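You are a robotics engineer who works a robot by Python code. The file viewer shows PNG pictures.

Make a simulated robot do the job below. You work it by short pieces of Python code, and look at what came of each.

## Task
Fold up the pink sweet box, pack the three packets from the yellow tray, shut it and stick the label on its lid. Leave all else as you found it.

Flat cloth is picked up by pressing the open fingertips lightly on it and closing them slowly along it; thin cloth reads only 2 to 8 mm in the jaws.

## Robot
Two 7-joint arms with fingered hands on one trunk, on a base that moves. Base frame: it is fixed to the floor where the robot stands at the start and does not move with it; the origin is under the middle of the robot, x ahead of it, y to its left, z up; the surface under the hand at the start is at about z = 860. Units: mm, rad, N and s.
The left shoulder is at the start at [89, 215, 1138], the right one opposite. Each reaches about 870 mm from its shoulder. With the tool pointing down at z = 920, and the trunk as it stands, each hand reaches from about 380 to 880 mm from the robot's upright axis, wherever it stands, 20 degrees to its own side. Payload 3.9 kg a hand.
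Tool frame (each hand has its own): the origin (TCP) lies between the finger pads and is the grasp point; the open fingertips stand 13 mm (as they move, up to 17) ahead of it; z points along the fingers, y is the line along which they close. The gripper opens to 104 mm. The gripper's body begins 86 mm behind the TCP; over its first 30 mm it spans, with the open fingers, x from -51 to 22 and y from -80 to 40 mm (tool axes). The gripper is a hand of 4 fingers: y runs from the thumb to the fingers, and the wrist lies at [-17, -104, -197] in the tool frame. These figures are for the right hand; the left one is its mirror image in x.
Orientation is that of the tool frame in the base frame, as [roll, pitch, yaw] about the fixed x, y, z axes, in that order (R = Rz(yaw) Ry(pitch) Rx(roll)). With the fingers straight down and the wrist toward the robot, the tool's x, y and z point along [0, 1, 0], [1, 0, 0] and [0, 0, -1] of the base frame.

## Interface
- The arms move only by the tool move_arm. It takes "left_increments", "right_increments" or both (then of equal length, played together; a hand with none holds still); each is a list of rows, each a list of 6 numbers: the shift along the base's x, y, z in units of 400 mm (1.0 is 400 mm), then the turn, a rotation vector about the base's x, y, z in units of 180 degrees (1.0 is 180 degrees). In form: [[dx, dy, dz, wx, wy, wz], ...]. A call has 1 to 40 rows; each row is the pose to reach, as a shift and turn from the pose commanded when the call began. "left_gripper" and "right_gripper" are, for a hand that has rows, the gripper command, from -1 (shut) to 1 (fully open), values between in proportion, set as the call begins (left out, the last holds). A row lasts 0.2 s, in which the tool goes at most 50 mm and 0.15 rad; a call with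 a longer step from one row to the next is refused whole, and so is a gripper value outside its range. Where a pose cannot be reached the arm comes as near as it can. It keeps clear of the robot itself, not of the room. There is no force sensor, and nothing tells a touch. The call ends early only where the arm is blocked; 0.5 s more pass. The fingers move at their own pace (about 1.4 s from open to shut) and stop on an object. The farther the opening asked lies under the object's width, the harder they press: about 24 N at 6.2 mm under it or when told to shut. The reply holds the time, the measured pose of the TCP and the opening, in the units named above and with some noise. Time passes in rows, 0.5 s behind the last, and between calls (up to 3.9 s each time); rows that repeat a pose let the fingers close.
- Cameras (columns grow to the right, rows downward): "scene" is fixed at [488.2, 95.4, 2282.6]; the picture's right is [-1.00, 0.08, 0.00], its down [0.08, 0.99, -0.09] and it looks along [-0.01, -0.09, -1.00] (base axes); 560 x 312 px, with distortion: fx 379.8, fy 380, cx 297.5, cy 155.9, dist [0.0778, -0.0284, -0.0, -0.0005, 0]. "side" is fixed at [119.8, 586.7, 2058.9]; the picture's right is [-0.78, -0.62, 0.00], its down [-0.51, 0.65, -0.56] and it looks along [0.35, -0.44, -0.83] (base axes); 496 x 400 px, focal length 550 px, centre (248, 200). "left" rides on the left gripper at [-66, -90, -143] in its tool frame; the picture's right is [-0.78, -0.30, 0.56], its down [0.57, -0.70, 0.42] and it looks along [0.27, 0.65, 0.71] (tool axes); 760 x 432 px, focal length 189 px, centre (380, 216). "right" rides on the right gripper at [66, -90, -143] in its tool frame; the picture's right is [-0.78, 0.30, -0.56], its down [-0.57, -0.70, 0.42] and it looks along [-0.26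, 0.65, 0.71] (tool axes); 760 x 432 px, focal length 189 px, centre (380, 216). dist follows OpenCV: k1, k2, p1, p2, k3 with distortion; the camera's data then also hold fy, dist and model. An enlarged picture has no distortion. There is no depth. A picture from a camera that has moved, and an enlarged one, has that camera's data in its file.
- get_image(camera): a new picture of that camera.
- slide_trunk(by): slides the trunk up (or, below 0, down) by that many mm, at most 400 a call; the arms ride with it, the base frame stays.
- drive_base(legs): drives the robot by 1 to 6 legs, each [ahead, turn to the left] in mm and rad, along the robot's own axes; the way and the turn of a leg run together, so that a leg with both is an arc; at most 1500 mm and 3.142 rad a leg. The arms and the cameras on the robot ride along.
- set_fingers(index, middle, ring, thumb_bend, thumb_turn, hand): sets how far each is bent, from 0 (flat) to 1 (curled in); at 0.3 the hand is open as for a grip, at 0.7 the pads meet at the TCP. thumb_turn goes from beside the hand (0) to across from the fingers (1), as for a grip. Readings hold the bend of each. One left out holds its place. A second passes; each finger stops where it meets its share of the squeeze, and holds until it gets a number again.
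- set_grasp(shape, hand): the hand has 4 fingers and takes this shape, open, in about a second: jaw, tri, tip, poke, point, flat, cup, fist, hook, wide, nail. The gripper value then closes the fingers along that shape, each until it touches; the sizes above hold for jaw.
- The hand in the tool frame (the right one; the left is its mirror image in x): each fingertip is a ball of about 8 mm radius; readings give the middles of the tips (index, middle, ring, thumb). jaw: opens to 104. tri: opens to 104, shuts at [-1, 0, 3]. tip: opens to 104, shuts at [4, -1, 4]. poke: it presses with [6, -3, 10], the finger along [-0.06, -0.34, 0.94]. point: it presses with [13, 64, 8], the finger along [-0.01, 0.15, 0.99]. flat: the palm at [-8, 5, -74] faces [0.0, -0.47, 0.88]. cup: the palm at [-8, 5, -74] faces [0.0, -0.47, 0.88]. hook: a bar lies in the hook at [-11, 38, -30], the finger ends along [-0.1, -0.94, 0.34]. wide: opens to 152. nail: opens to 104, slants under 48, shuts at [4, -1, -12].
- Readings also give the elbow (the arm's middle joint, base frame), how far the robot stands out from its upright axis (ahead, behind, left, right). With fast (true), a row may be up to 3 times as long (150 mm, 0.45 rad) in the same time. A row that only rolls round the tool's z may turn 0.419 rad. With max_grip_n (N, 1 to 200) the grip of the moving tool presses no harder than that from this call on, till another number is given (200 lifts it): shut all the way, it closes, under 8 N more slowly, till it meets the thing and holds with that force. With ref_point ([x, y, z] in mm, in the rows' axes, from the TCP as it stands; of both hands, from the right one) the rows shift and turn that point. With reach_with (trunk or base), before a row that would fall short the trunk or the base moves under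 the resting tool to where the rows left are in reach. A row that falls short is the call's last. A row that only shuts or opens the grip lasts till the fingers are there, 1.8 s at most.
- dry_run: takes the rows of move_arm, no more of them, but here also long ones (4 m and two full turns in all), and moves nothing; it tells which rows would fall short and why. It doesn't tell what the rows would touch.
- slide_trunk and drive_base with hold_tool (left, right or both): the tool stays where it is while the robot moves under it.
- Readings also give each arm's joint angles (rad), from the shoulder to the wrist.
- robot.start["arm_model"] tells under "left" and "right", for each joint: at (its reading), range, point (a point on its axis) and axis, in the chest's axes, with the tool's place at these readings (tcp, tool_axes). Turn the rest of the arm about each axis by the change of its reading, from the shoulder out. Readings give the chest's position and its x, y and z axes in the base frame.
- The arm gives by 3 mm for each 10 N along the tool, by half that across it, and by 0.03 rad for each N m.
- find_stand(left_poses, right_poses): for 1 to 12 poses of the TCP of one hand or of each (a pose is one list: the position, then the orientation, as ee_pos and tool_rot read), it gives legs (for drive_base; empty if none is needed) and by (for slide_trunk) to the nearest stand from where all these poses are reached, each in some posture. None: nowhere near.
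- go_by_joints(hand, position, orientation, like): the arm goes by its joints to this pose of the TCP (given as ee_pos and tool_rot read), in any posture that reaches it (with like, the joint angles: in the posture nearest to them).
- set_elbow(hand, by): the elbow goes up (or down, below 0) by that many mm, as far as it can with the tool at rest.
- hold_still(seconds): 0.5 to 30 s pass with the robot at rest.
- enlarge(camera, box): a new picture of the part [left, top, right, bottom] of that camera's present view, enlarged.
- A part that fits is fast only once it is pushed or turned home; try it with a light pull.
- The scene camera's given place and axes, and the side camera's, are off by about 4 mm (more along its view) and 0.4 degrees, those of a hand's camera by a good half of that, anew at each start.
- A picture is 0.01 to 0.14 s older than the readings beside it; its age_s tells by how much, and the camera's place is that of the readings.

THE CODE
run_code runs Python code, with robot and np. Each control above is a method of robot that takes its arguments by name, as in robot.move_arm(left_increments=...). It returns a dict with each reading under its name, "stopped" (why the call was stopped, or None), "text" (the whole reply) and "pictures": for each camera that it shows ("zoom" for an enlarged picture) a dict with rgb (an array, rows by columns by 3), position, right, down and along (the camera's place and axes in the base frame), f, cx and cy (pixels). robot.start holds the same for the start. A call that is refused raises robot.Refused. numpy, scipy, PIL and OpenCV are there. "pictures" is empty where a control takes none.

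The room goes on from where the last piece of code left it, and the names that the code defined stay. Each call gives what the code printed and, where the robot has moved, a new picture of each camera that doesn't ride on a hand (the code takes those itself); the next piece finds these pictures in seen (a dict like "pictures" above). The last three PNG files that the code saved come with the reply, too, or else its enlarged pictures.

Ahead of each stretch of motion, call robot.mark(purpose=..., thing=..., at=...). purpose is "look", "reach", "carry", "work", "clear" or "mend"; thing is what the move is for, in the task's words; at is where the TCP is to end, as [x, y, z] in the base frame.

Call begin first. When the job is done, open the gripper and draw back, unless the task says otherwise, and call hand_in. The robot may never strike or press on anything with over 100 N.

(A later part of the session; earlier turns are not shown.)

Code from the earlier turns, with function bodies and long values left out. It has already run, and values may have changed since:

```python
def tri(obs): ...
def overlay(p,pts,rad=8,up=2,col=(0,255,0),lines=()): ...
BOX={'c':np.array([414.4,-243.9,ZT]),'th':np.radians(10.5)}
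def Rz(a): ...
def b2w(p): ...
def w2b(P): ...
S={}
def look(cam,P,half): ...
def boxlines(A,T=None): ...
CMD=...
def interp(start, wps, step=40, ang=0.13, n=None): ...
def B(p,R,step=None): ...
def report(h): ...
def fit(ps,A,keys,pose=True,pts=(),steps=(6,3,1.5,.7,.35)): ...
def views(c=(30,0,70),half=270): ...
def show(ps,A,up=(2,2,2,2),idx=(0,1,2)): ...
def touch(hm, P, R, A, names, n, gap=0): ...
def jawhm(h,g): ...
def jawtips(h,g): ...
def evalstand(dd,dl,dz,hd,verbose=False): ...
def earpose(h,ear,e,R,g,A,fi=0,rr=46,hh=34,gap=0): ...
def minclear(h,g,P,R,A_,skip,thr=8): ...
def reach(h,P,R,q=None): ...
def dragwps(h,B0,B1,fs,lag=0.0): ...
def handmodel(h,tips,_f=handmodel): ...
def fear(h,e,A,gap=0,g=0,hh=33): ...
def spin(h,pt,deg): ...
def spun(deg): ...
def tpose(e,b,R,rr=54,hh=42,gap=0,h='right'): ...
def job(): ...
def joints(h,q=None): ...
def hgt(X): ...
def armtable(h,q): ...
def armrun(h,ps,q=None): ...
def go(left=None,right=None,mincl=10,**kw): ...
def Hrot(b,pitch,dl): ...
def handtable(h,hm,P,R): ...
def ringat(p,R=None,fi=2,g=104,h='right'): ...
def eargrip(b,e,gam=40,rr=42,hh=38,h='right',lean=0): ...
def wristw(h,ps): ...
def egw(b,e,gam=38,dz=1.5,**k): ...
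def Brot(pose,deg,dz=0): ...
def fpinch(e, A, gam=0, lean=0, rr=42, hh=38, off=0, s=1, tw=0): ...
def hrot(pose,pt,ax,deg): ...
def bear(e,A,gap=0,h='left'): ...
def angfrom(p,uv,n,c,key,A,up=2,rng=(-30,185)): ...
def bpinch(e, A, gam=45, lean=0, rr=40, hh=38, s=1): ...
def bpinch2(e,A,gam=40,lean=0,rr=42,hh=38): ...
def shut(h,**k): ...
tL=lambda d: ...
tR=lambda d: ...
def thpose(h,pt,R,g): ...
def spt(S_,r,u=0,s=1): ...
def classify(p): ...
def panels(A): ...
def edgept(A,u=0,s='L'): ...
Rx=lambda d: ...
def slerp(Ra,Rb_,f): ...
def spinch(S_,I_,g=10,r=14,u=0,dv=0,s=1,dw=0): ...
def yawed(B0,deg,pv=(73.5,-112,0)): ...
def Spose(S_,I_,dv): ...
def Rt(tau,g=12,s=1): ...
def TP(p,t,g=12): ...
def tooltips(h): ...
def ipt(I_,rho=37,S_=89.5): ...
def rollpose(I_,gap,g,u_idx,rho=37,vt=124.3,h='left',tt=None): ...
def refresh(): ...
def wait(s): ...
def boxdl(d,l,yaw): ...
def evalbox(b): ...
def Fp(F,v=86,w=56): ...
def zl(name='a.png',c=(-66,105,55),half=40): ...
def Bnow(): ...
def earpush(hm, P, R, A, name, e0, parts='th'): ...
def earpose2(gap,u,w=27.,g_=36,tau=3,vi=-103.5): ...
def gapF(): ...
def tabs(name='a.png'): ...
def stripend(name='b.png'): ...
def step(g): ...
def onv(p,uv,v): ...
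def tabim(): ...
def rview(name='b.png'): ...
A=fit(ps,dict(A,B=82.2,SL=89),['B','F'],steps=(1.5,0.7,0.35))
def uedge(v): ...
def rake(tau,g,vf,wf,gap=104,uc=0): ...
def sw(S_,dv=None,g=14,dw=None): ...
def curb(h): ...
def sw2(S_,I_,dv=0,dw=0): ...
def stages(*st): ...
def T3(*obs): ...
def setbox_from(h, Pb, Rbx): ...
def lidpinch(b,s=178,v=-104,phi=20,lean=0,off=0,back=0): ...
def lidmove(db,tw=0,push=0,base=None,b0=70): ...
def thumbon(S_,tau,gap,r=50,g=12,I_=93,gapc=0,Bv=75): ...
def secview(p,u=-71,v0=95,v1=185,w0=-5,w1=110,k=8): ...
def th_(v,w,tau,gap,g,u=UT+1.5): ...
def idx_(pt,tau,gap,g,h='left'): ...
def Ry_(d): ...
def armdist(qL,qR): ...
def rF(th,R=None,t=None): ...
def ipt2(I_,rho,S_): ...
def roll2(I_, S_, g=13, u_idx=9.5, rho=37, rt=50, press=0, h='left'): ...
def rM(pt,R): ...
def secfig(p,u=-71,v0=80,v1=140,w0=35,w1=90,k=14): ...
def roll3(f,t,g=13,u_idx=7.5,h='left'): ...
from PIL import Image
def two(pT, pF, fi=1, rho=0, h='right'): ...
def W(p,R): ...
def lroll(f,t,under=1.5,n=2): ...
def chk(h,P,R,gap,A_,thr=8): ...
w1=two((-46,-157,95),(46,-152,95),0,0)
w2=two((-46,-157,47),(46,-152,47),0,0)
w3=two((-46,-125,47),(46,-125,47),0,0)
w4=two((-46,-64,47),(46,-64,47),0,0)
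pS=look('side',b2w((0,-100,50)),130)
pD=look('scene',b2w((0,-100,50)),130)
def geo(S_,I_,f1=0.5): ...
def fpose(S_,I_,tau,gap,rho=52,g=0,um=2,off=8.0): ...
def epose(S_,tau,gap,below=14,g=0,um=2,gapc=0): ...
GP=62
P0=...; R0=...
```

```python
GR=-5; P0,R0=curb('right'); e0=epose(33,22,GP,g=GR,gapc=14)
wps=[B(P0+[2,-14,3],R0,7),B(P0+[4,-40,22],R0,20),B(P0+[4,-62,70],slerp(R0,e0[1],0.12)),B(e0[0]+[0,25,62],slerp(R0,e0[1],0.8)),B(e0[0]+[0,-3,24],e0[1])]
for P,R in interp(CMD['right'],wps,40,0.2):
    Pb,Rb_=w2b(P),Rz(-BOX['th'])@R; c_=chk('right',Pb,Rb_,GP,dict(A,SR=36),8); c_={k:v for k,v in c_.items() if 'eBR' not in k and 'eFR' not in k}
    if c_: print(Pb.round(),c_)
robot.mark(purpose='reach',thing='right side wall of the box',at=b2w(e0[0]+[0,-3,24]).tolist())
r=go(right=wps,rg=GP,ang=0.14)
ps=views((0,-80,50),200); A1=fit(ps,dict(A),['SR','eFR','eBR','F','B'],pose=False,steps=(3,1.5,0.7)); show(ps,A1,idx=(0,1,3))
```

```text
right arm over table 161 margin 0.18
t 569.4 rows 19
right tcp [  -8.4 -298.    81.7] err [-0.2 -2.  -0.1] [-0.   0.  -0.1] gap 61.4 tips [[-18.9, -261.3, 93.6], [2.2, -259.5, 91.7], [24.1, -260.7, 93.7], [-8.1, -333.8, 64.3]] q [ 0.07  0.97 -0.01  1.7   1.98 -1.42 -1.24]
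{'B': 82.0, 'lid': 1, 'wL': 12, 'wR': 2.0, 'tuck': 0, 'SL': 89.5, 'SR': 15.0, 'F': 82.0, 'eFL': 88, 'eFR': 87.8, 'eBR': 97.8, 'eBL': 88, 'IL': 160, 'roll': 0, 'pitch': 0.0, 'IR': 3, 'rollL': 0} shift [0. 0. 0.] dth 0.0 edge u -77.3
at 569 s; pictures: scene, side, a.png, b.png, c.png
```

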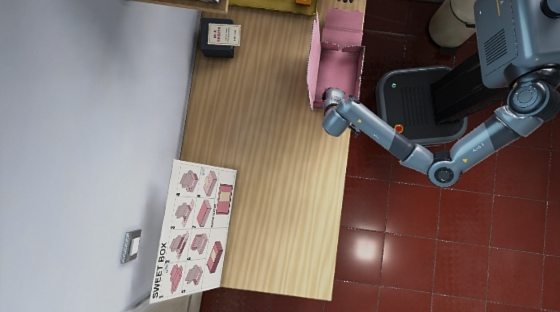

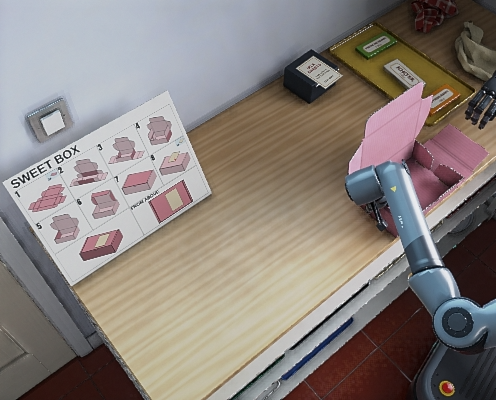

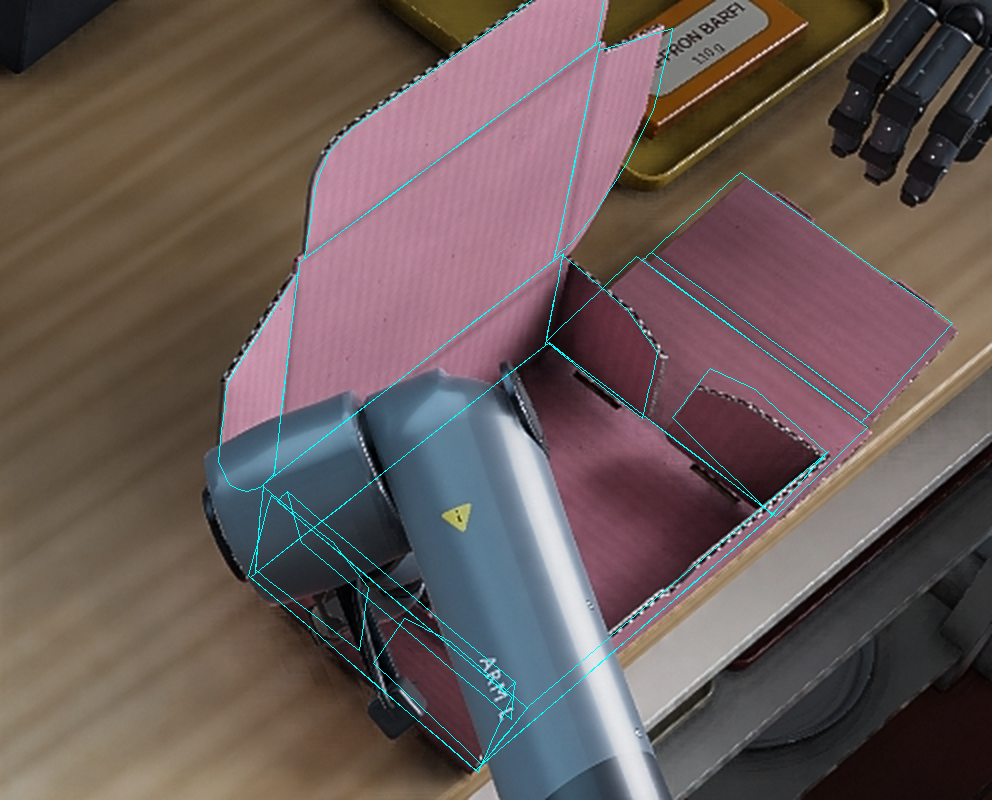

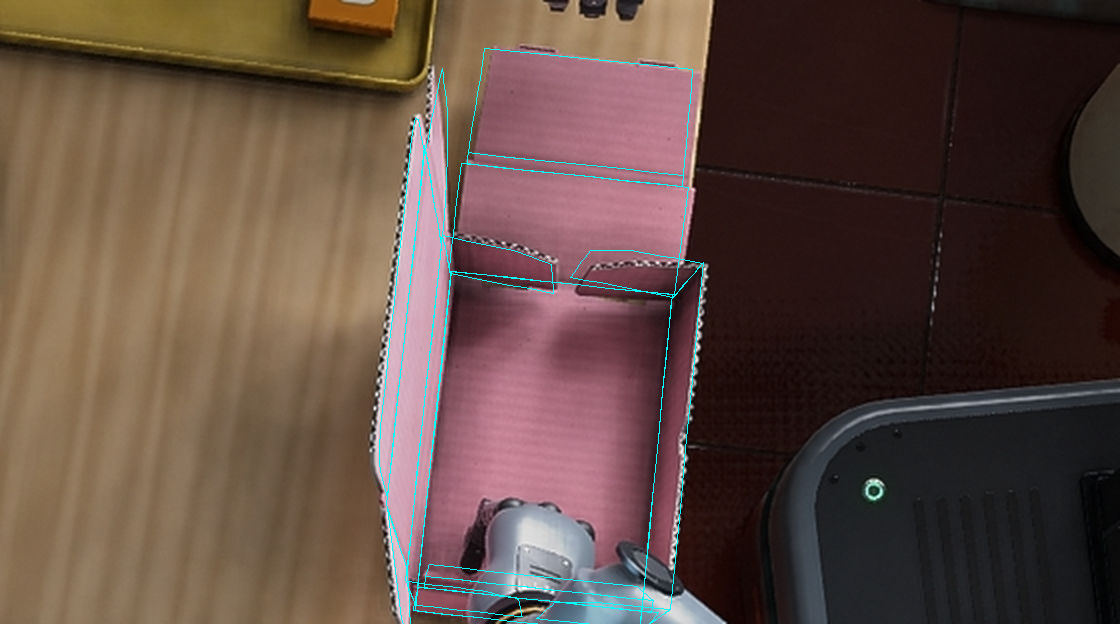

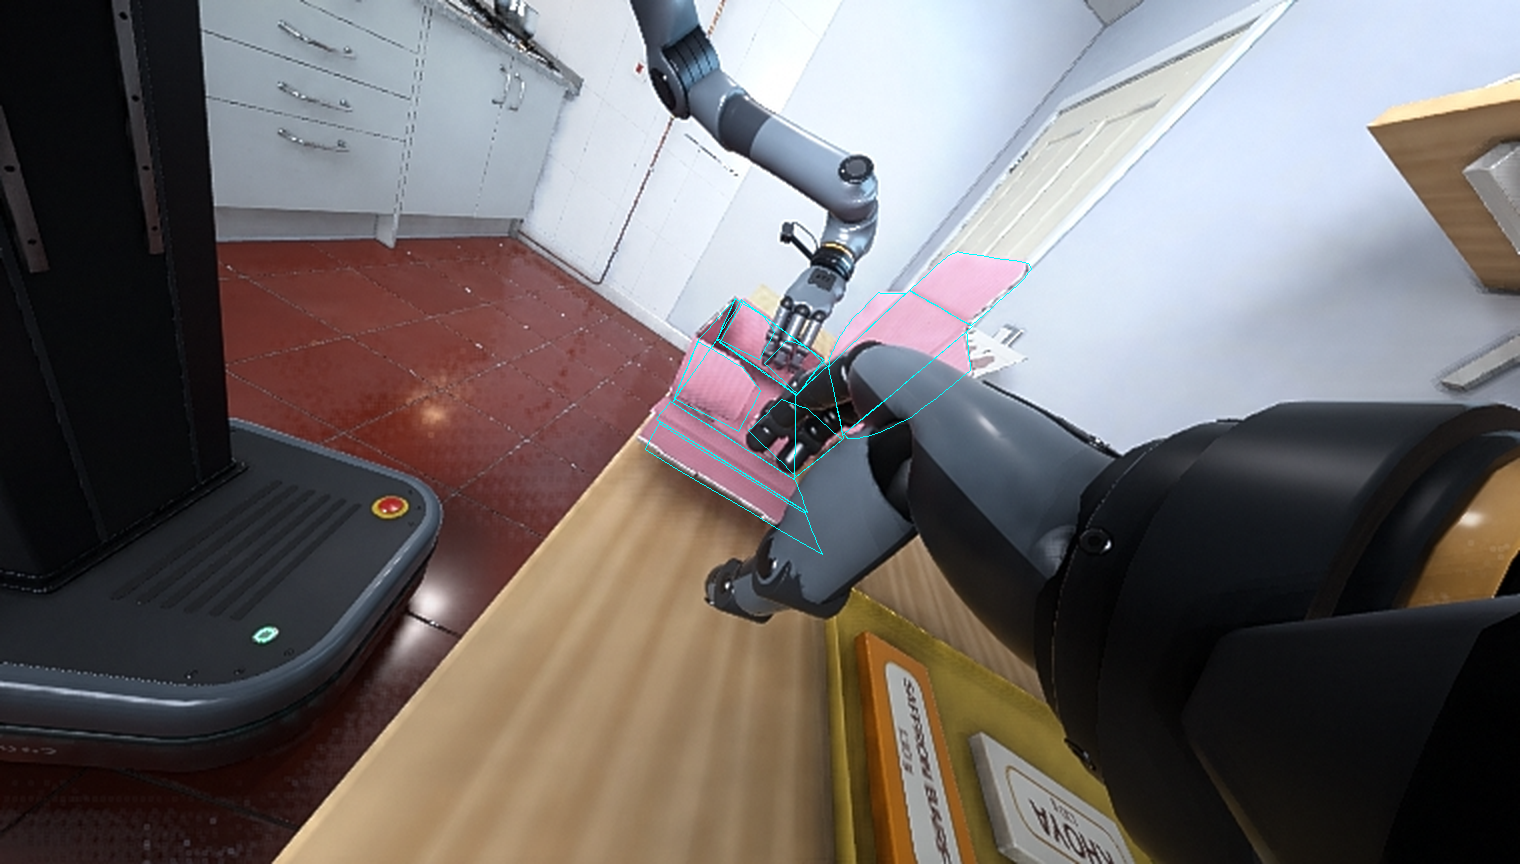

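```python
pS=ps[0]; pD=ps[1]; pR=ps[3]
for n,o in (('Fcorner',[(pS,(958/2,328/2)),(pR,(639/2,438/2))]),('Bcorner',[(pS,(745/2,178/2)),(pD,(490/2,49/2))]),('Fc2',[(pS,(958/2,328/2)),(pD,(699/2,72/2))]),('wallF',[(pS,(872/2,429/2)),(pR,(650/2,413/2))])):
    X,e=tri([(p,np.array(u)) for p,u in o]); print(n,w2b(X).round(1),e)
for S_ in (16,18,20,22): h1,h2,d,n=geo(S_,3); print(S_,h1.round(1),(h2+66.2*d).round(1))
hm=jawhm('right',104); i=[k for k,n in enumerate(hm[0]) if n.startswith('middle')]; print(np.c_[hm[1][i][:,1:],hm[2][i]].round(1)[-13:])
```

```text
Fcorner [ -73.6 -247.3   44. ] [1.2 1.2]
Bcorner [  64.5 -251.2   39.4] [0.05 0.05]
Fc2 [ -71.9 -249.2   42. ] [0. 0.]
wallF [ -79.5 -181.    20.6] [1.93 1.93]
16 [180.4  20. ] [249.2  43.6]
18 [179.7  22.3] [247.6  48.2]
20 [178.9  24.6] [245.9  52.8]
22 [178.   26.8] [244.   57.3]
[[ 49.6 -41.8   9.5]
 [ 50.8 -37.3   9.5]
 [ 52.  -32.8   9.5]
 [ 53.2 -28.3   9.5]
 [ 54.4 -23.7   9.5]
 [ 55.6 -19.2   9.5]
 [ 56.8 -14.7   9.5]
 [ 56.8 -14.7   7.6]
 [ 57.4 -11.    7.6]
 [ 58.1  -7.2   7.6]
 [ 58.7  -3.5   7.6]
 [ 59.4   0.3   7.6]
 [ 60.    4.    7.6]]
at 569 s; pictures: none, as the robot has not moved
```

```python
def yawbox(deg,about):
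    a=b2w(about); d=np.radians(deg); BOX['c']=a+Rz(d)@(BOX['c']-a); BOX['th']=BOX['th']+d
yawbox(-0.6,(10,110,0)); A.update(SR=16,eFR=99,eBR=98)
e0=epose(16,8,104,below=10,g=GR,gapc=7); P0,R0=curb('right')
print((e0[0]+jawtips('right',104)@e0[1].T).round(1))
wps=[B(P0+[0,-16,0],slerp(R0,e0[1],0.3),8),B(e0[0]+[0,-3,22],e0[1],12),B(*e0,12)]+[B(*epose(s,t,104,below=b,g=GR,gapc=-0.5),st) for s,t,b,st in ((16.5,9,11,8),(24,13,12,20),(34,19,13,28),(46,24,14,32),(58,28,14,32))]
robot.mark(purpose='work',thing='right side wall of the box',at=wps[-1][0].tolist())
r=go(right=wps,rg=104,ang=0.14)
ps=views((0,-120,60),170); show(ps,dict(A,SR=58),idx=(0,1,3)); report('left')
```

```text
[[ -20.6 -264.3   36.4]
 [   2.  -263.3   33.6]
 [  26.4 -263.5   35.1]
 [  -8.5 -382.5   20.8]]
right arm over table 143 margin 0.58
t 572.6 rows 13
right tcp [  -8.1 -243.1   84.3] err [ 0.3  0.2 -0.4] [ 0.1  0.1 -0.3] gap 96.3 tips [[-20.0, -190.4, 110.2], [3.7, -187.4, 109.6], [26.3, -188.7, 109.9], [-7.7, -296.2, 55.4]] q [ 0.08  0.89 -0.05  1.74  1.99 -1.34 -1.21]
left tcp [ 12.1 107.5  30.3] err [ 0.9  0.9 -1.1] [-0.1  0.2  0. ] gap 17.2 tips [[2.6, 90.0, 24.5], [20.4, 89.3, 29.0], [39.2, 90.6, 36.8], [16.3, 128.5, 26.3]] q [ 0.69  0.7  -0.74  1.57  1.51 -1.24 -1.35]
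at 574 s; pictures: scene, side, a.png, b.png, c.png
```

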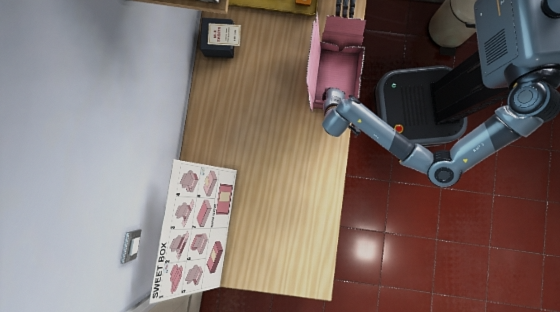

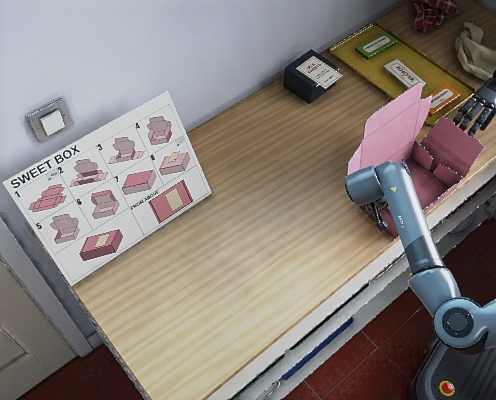

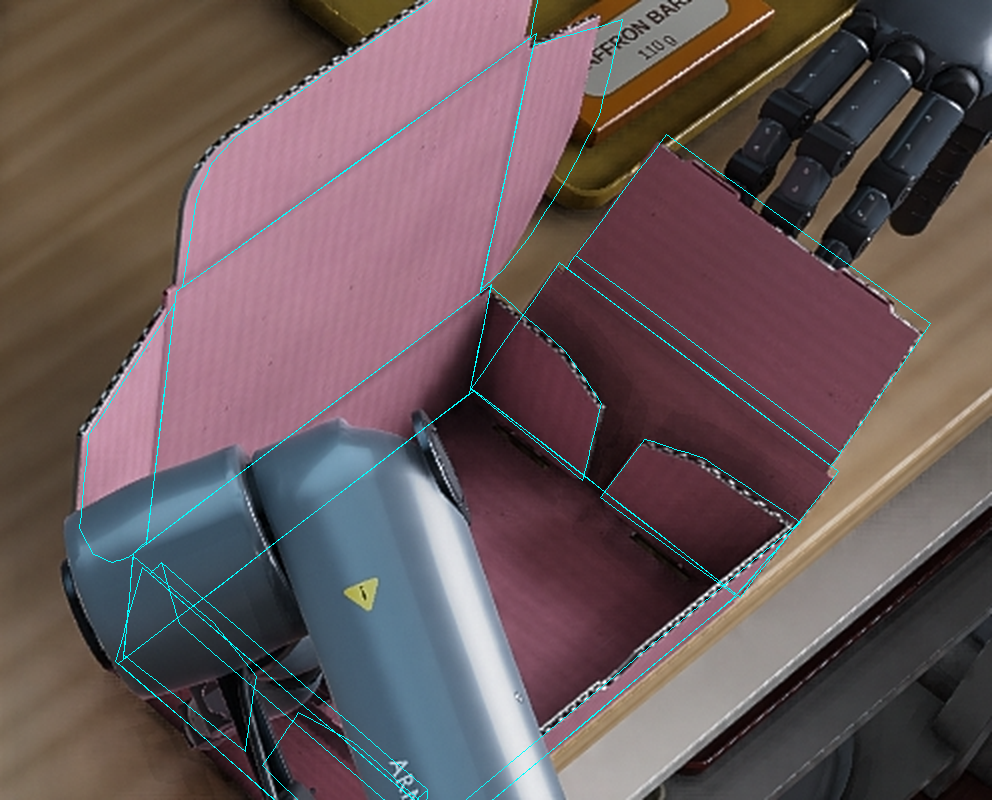

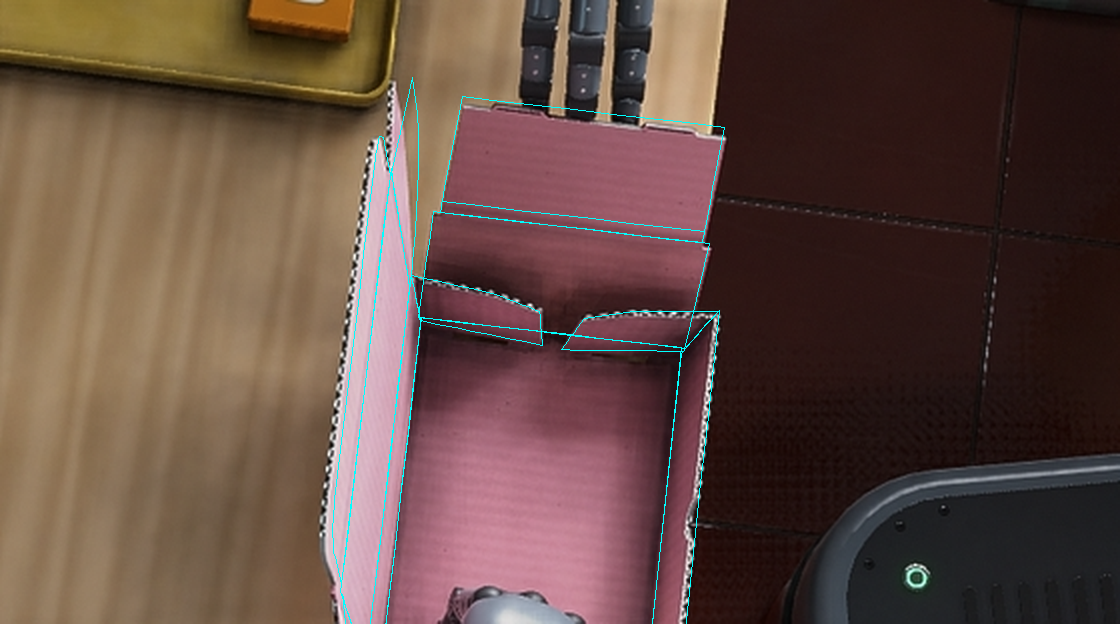

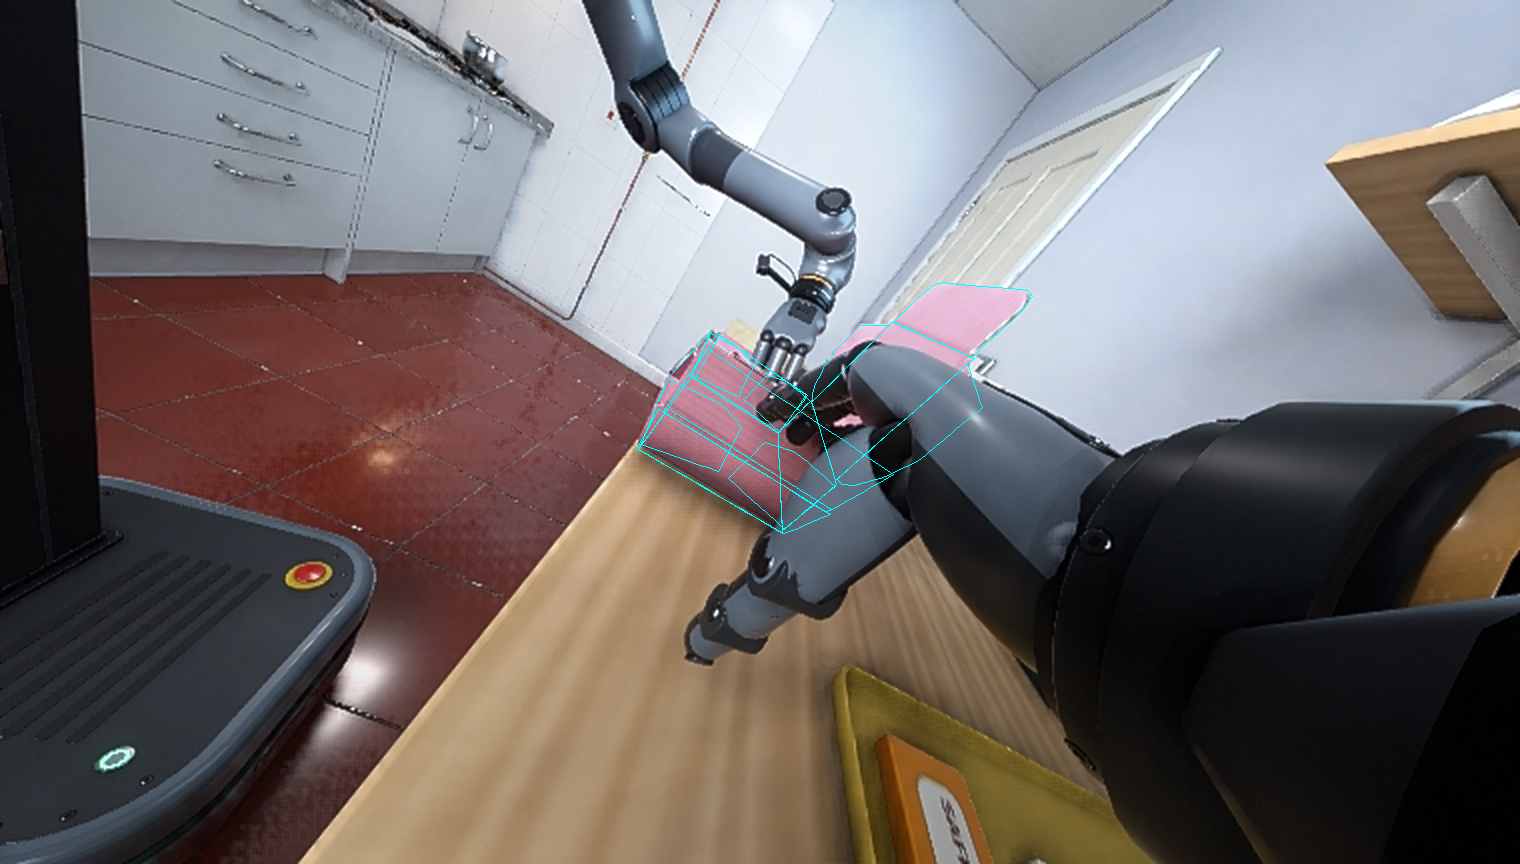

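```python
print(S['left_fingertips'],S['left_bend'],S['left_finger_gap'])
pL=look('left',b2w((-20,115,35)),70); overlay(pL,[],up=2,lines=boxlines(A)).save('a.png')
pD=look('scene',b2w((0,90,40)),90); overlay(pD,[],up=2,lines=boxlines(A)).save('b.png')
```

```text
[[-7.7, 18.8, 3.8], [10.5, 16.7, 3.4], [30.1, 12.4, -0.1], [-0.1, -21.3, 4.5]] [0.61, 0.64, 0.67, 0.64, 1.0] 17.2
at 577 s; pictures: a.png, b.png
```

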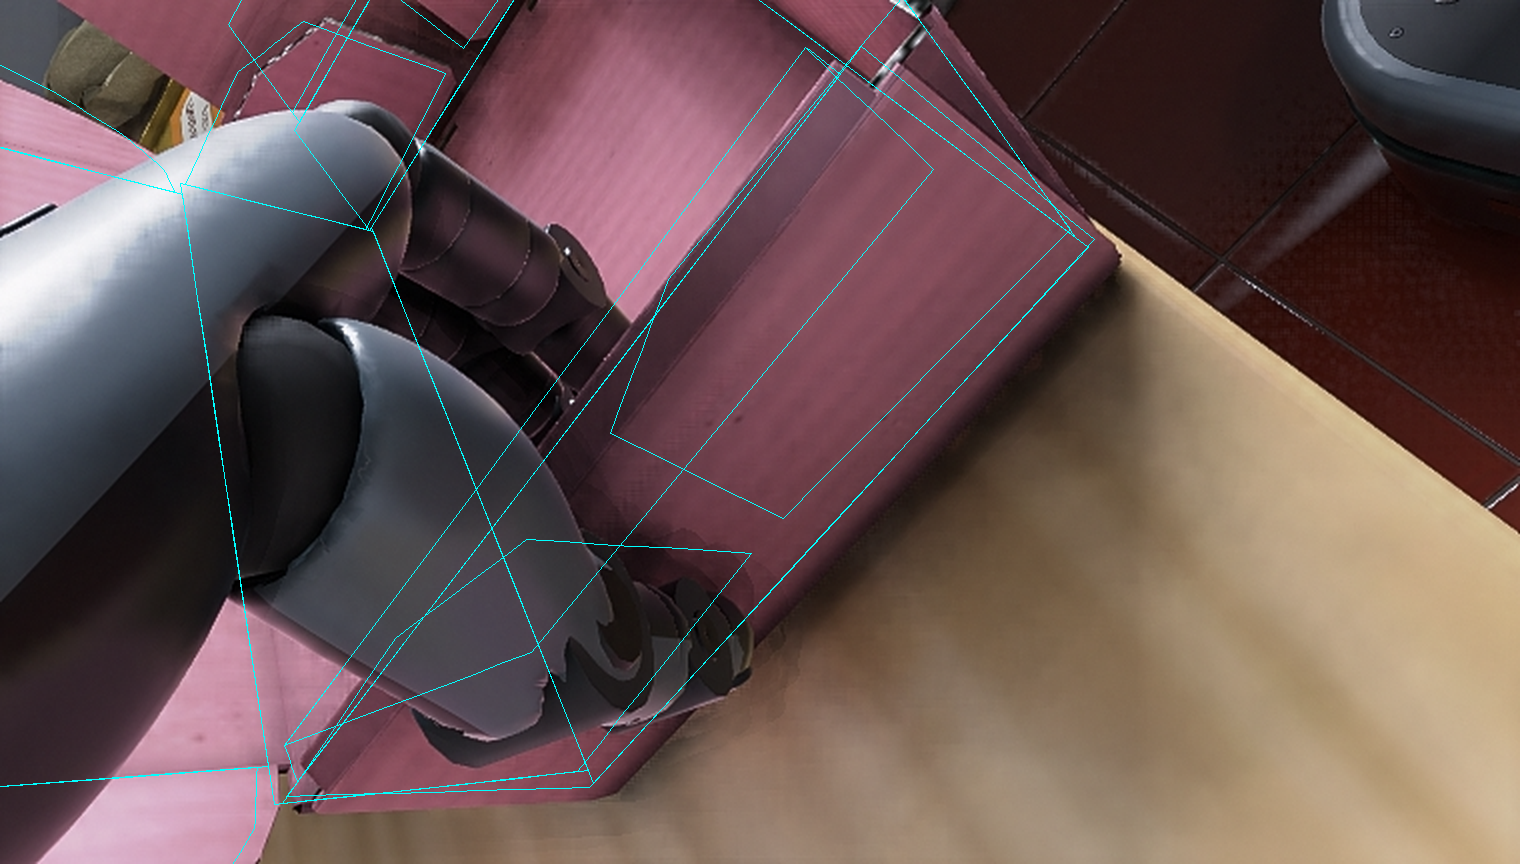

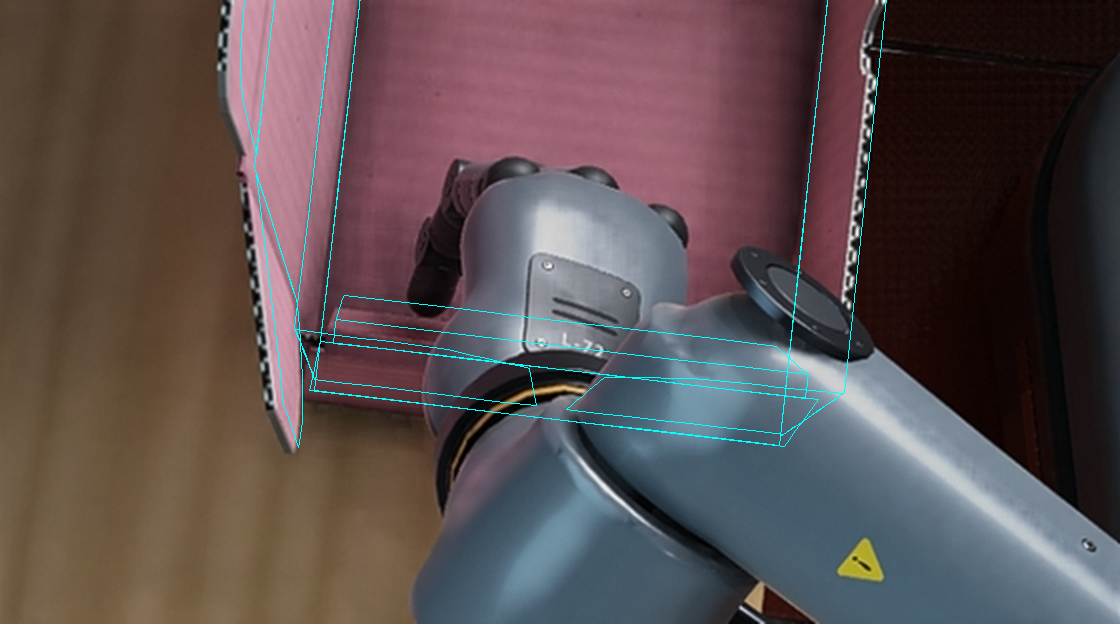

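```python
wps=[B(*epose(s,t,gp,g=GR,gapc=-0.5),50) for s,t,gp in ((62,28,104),(66,29,98),(70,30,89),(75,30,80),(80,30,71),(85,30,63))]+[B(*fpose(s,i,t,GP,g=GR),16) for s,i,t in ((90,4,30),(90,20,30),(90,36,30),(90,52,30))]
robot.mark(purpose='work',thing='right inner wall of the box',at=wps[-1][0].tolist())
r=go(right=wps,rg=GP,ang=0.14)
ps=views((0,-100,70),150); show(ps,dict(A,SR=90,IR=52),idx=(0,1,3)); report('left')
```

```text
right arm over table 149 margin 0.64
t 579.8 rows 10
right tcp [  -8.8 -112.5   98.8] err [-0.6 -0.2 -0.4] [ 0.1  0.2 -0.2] gap 60.9 tips [[-19.0, -78.7, 115.2], [1.7, -77.7, 113.2], [24.0, -77.7, 115.5], [-8.9, -145.4, 76.3]] q [ 0.22  0.77 -0.26  1.86  1.82 -1.14 -1.01]
left tcp [ 11.2 107.8  29.5] err [-0.   1.2 -1.9] [-0.1  0.2  0. ] gap 16.9 tips [[1.7, 90.4, 23.7], [19.5, 89.6, 28.2], [38.2, 90.9, 36.0], [15.4, 128.8, 25.5]] q [ 0.69  0.7  -0.74  1.57  1.51 -1.24 -1.35]
at 580 s; pictures: scene, side, a.png, b.png, c.png
```

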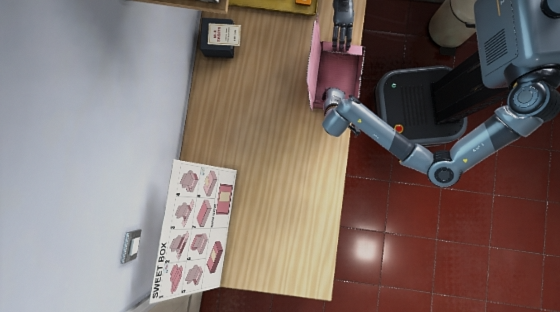

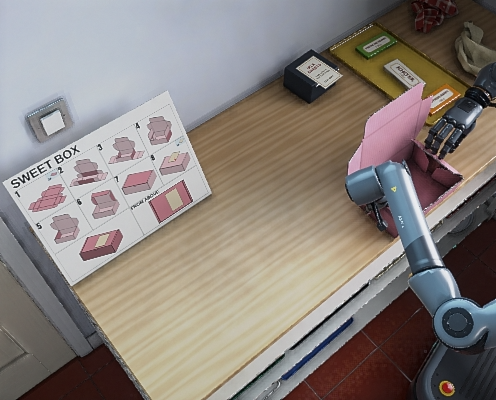

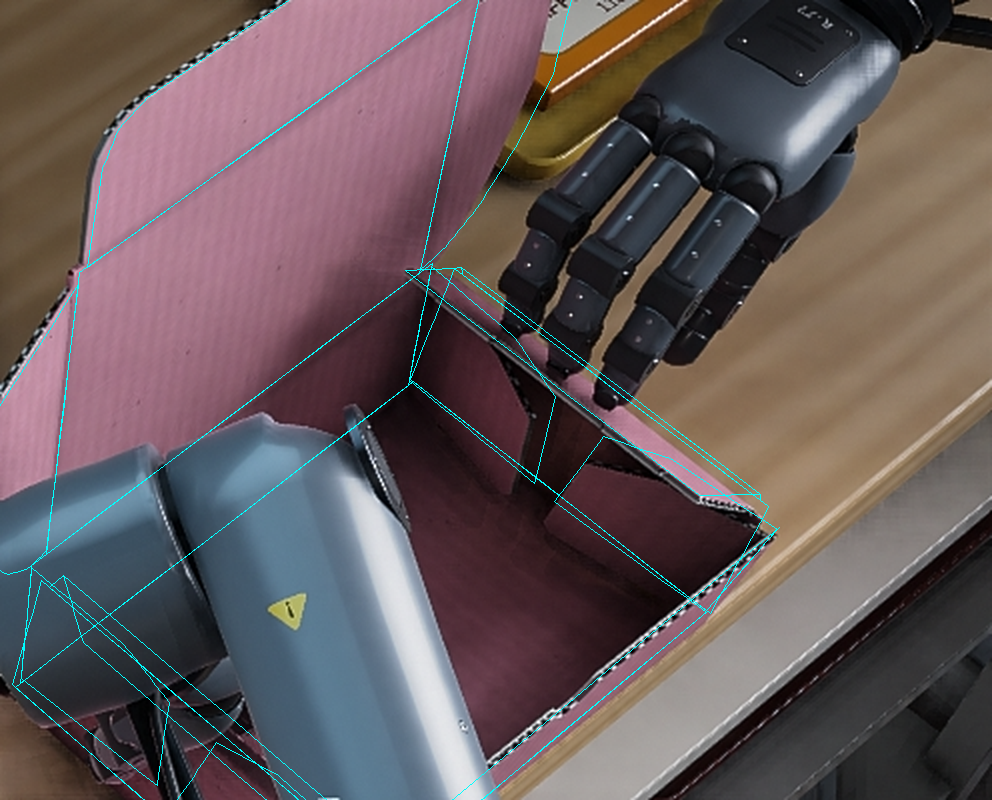

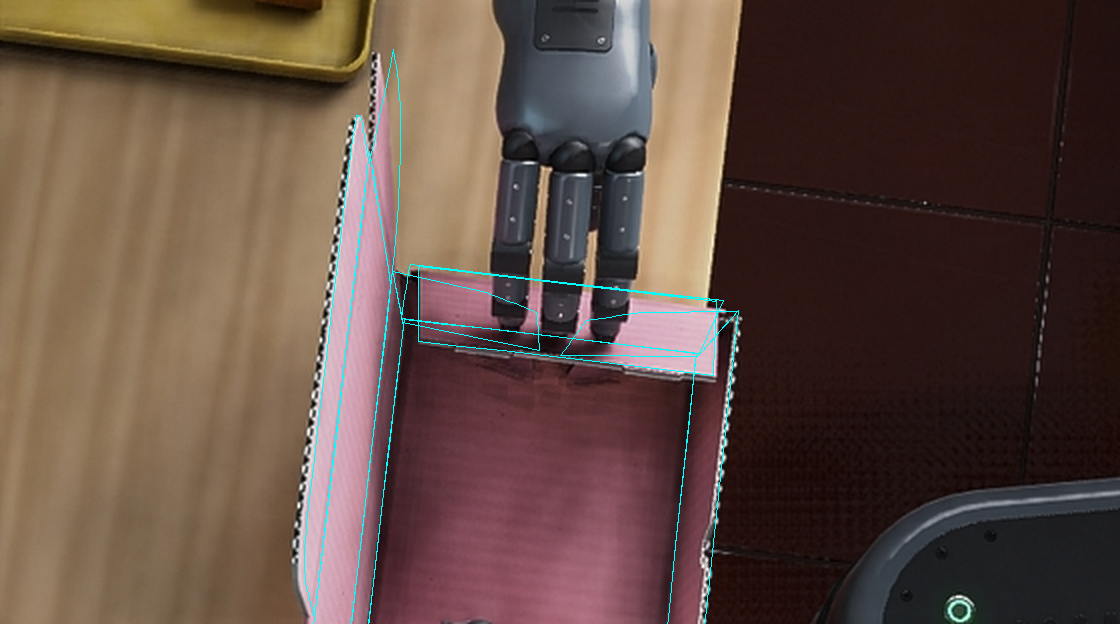

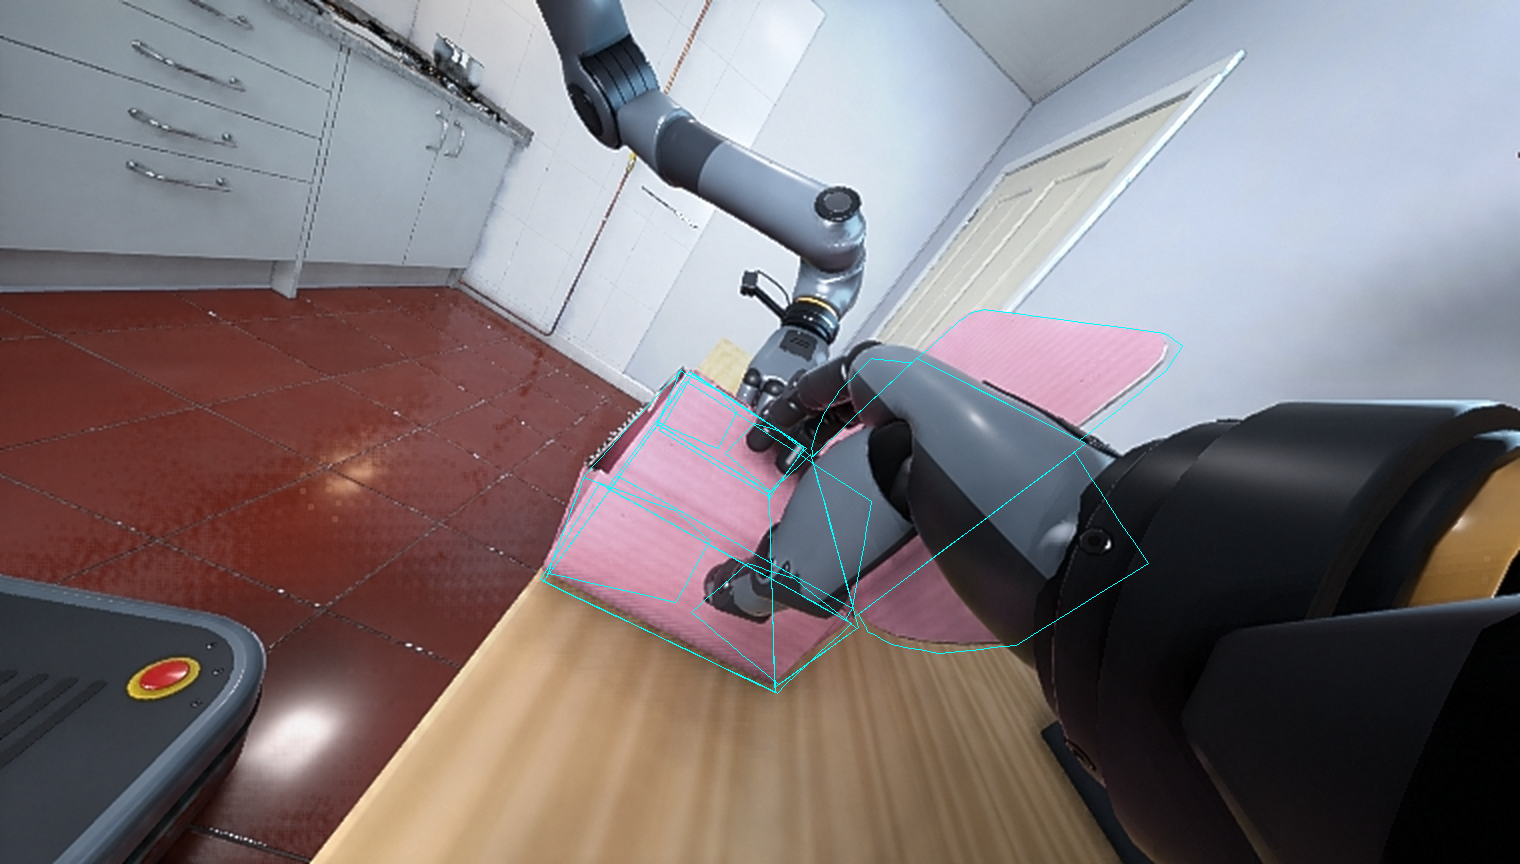

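```python
BOX['c']=b2w((0,2.5,0))
def rpose(S_,I_,rt=42,rho=52,off=7.5,toff=7.5,f1=0.48,g=None,ui=-19):
    h1,h2,d,n=geo(S_,I_,f1); f=h2+rho*d+off*n; a=np.radians(S_); t=np.array([115+rt*np.cos(a)+toff*np.sin(a),1.3+rt*np.sin(a)-toff*np.cos(a)])
    return roll3(f,t,GR if g is None else g,ui,'right')
for s,i in ((89,68),(87,85),(83,103),(80,115),(80,121)):
    P,R,gap,tau=rpose(s,i); print(s,i,P.round(1),gap,tau,chk('right',P,R,gap,dict(A,SR=s,IR=i),1))
for s,i,t in ((89,68,30),(86,85,29)):
    P,R=fpose(s,i,t,GP,g=GR,off=7.5); print((P+jawtips('right',GP)@R.T).round(1))
```

```text
89 68 [ -8.3 -97.6  74.9] 64.5 47.7 {'th3-SR': -1.6, 'index3-IR': -1.7, 'middle3-IR': -3.6, 'ring3-IR': -2.3}
87 85 [ -8.6 -96.1  68.7] 59.5 38.3 {'th3-SR': -1.8, 'index3-IR': -1.8, 'middle3-IR': -3.5, 'ring3-IR': -2.2}
83 103 [ -8.9 -98.4  61.7] 53.5 29.8 {'th3-SR': -1.4, 'index3-IR': -1.8, 'middle3-IR': -3.5, 'ring3-IR': -2.1}
80 115 [  -9.2 -100.7   57.1] 48.0 24.0 {'th3-SR': -1.9, 'index3-IR': -1.8, 'middle3-IR': -3.4, 'ring3-IR': -2.0}
80 121 [  -9.3 -100.9   54.3] 45.5 19.5 {'th3-SR': -1.7, 'index3-IR': -1.8, 'middle3-IR': -3.3, 'ring3-IR': -2.0}
[[ -18.7  -68.3  103.7]
 [   2.   -67.7  102. ]
 [  24.6  -68.   103.2]
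 [  -8.4 -136.9   65.7]]
[[ -18.7  -66.    91.5]
 [   2.   -65.5   89.8]
 [  24.6  -65.8   91. ]
 [  -8.4 -135.3   54.8]]
at 580 s; pictures: none, as the robot has not moved
```

```python
r=go(right=[B(*fpose(89,68,30,GP,g=GR,off=7.5),14),B(*fpose(86,85,29,GP,g=GR,off=7.5),14)])
P1,R1,g1,_=rpose(83,103,off=9); P2,R2,g2,_=rpose(80,117,off=9); print(g1,g2)
r=go(right=[B(P1,R1,6),B(P2,R2,5)],rg=g2)
ps=views((0,-60,60),170); show(ps,dict(A,SR=80,IR=117,B=87,F=87),idx=(0,1,3)); report('left')
```

```text
right arm over table 134 margin 0.67
t 580.9 rows 3
right tcp [  -9.3 -103.1   75.6] err [-1.2 -1.1 -0.5] [ 0.1  0.3 -0.3] gap 63.1 tips [[-19.4, -69.0, 91.4], [1.0, -64.2, 91.8], [23.6, -68.1, 91.6], [-9.4, -136.4, 53.7]] q [ 0.24  0.74 -0.31  1.82  1.78 -1.11 -1.02]
54.0 48.5
right arm over table 113 margin 0.7
t 582.5 rows 5
right tcp [  -9.5 -101.1   57.3] err [-0.3 -0.3  0.5] [ 0.3 -0.1 -0.3] gap 49.1 tips [[-20.0, -70.3, 68.0], [1.3, -68.2, 66.9], [22.7, -70.7, 67.3], [-10.3, -128.8, 41.4]] q [ 0.27  0.76 -0.39  1.82  1.7  -1.08 -0.97]
left tcp [ 11.5 105.1  29.1] err [ 0.2  1.  -2.3] [-0.1  0.2  0. ] gap 18.9 tips [[2.0, 87.6, 23.3], [19.7, 86.9, 27.8], [38.5, 88.2, 35.6], [15.4, 124.0, 26.2]] q [ 0.69  0.7  -0.74  1.57  1.5  -1.24 -1.35]
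at 583 s; pictures: scene, side, a.png, b.png, c.png
```

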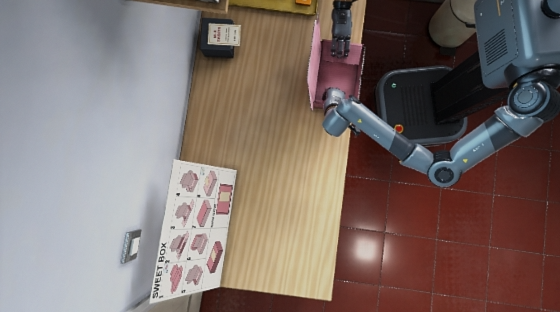

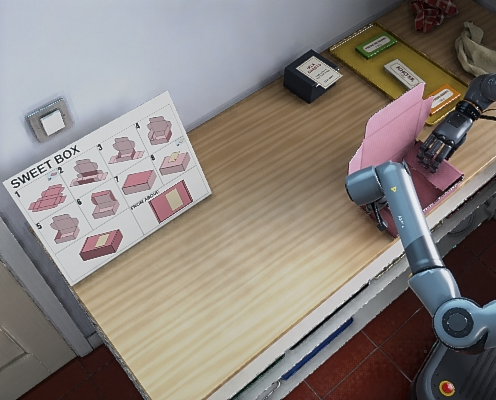

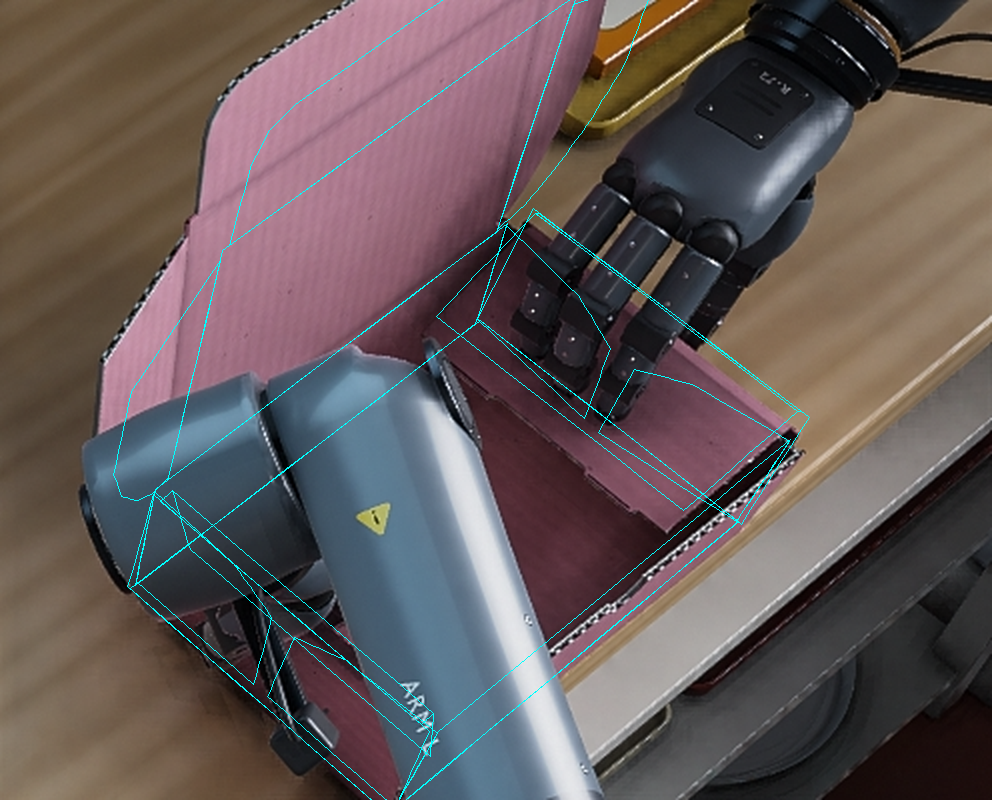

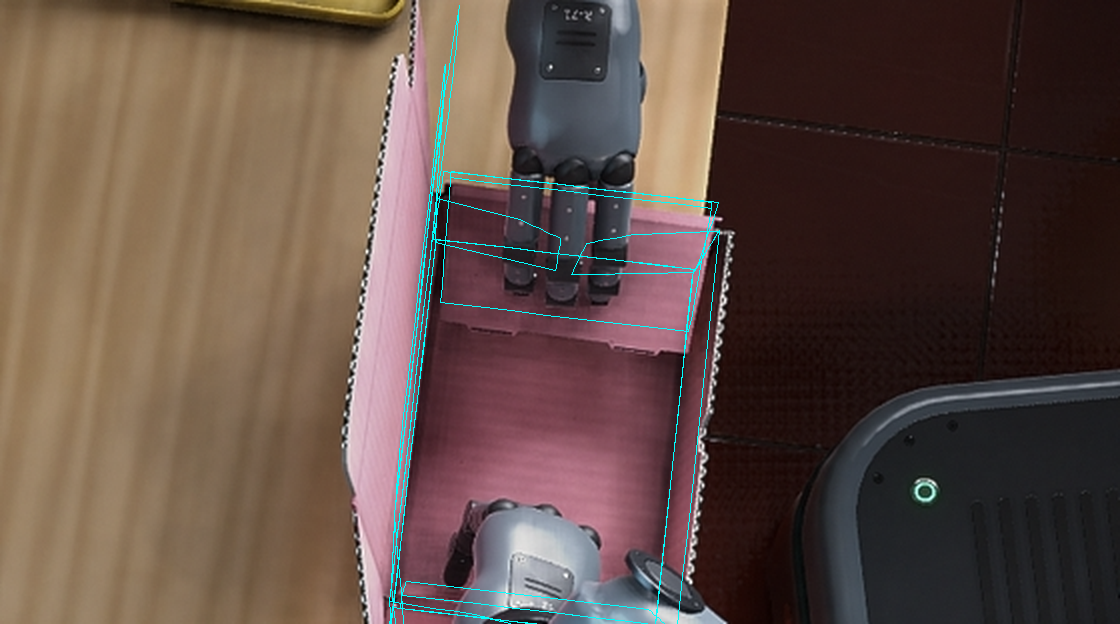

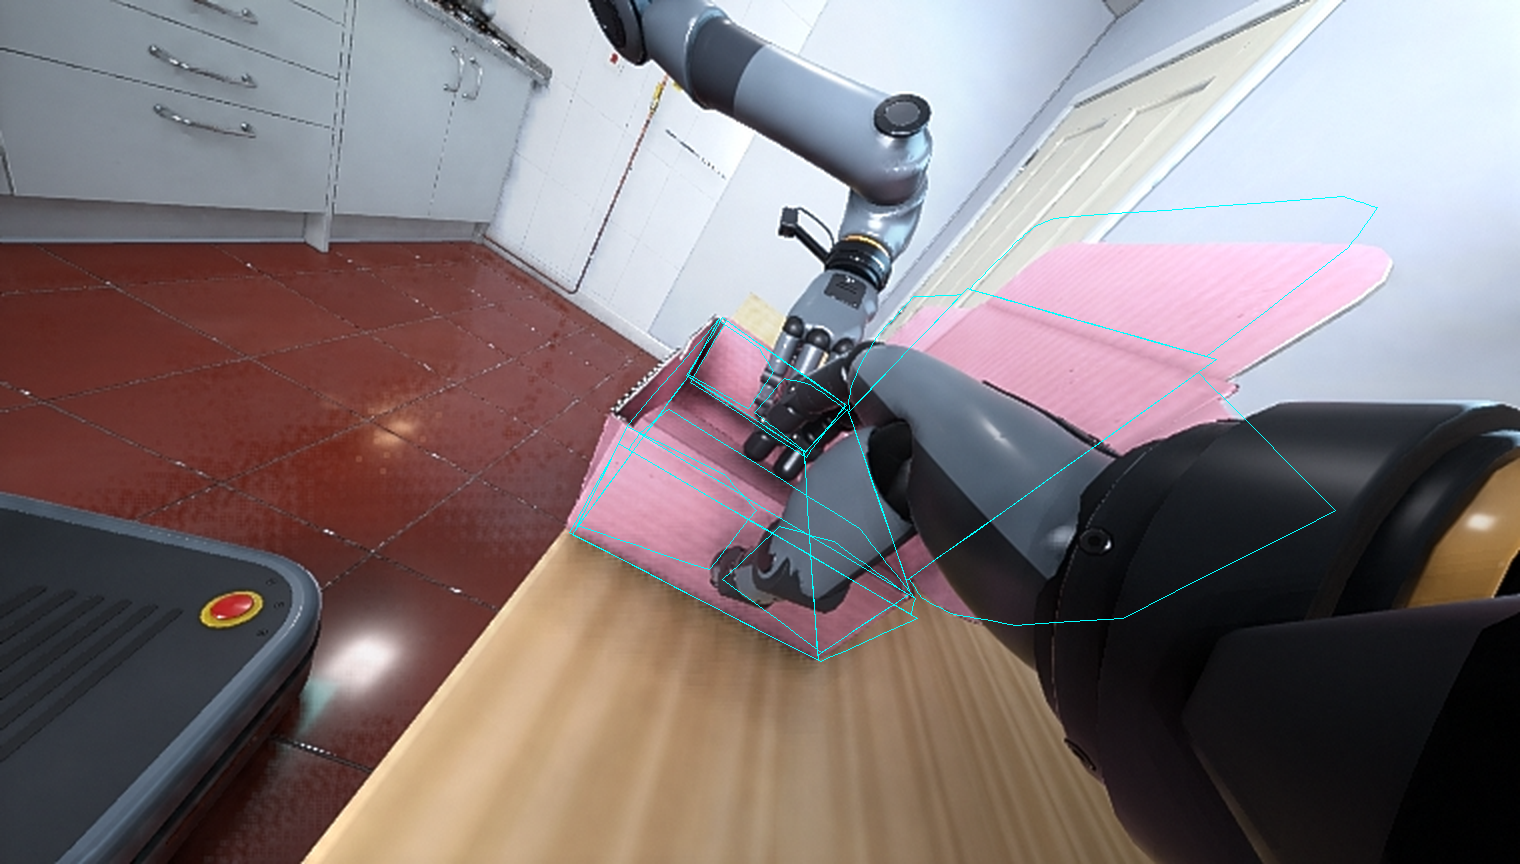

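```python
P,R,gap,tau=roll3((79,61),(132.5,39),GR,-19,'right'); print(P,gap,tau)
P0,R0=curb('right'); r=go(right=[B(P0+(P-P0)*0.25,slerp(R0,R,0.25)),B(P,R,3)],rg=gap)
ps=views((0,-60,60),170); A1=fit(ps,dict(A,SR=80,IR=122,B=85,F=85),['B','F','SR'],pose=False,steps=(2,1,0.5)); show(ps,A1,idx=(0,1,3)); report('left')
```

```text
[  -9.52 -106.57   53.12] 41.0 23.4
right arm over table 129 margin 0.7
t 584.1 rows 3
right tcp [ -11.  -106.6   52.5] err [-1.5 -0.  -0.7] [-0.1  0.2 -0.3] gap 40.9 tips [[-20.3, -79.6, 60.6], [0.4, -77.1, 60.9], [21.1, -79.0, 61.0], [-11.5, -128.1, 39.9]] q [ 0.26  0.76 -0.39  1.82  1.7  -1.09 -0.98]
{'B': 82.5, 'lid': 1, 'wL': 12, 'wR': 2.0, 'tuck': 0, 'SL': 89.5, 'SR': 85.0, 'F': 81.5, 'eFL': 88, 'eFR': 99, 'eBR': 98, 'eBL': 88, 'IL': 160, 'roll': 0, 'pitch': 0.0, 'IR': 122, 'rollL': 0} shift [0. 0. 0.] dth 0.0 edge u -76.2
left tcp [ 11.4 104.8  29. ] err [ 0.2  0.8 -2.4] [-0.1  0.2  0. ] gap 18.5 tips [[0.5, 86.6, 22.1], [19.7, 86.7, 27.7], [38.4, 87.9, 35.5], [14.8, 123.6, 25.8]] q [ 0.69  0.7  -0.74  1.57  1.5  -1.24 -1.35]
at 584 s; pictures: scene, side, a.png, b.png, c.png
```

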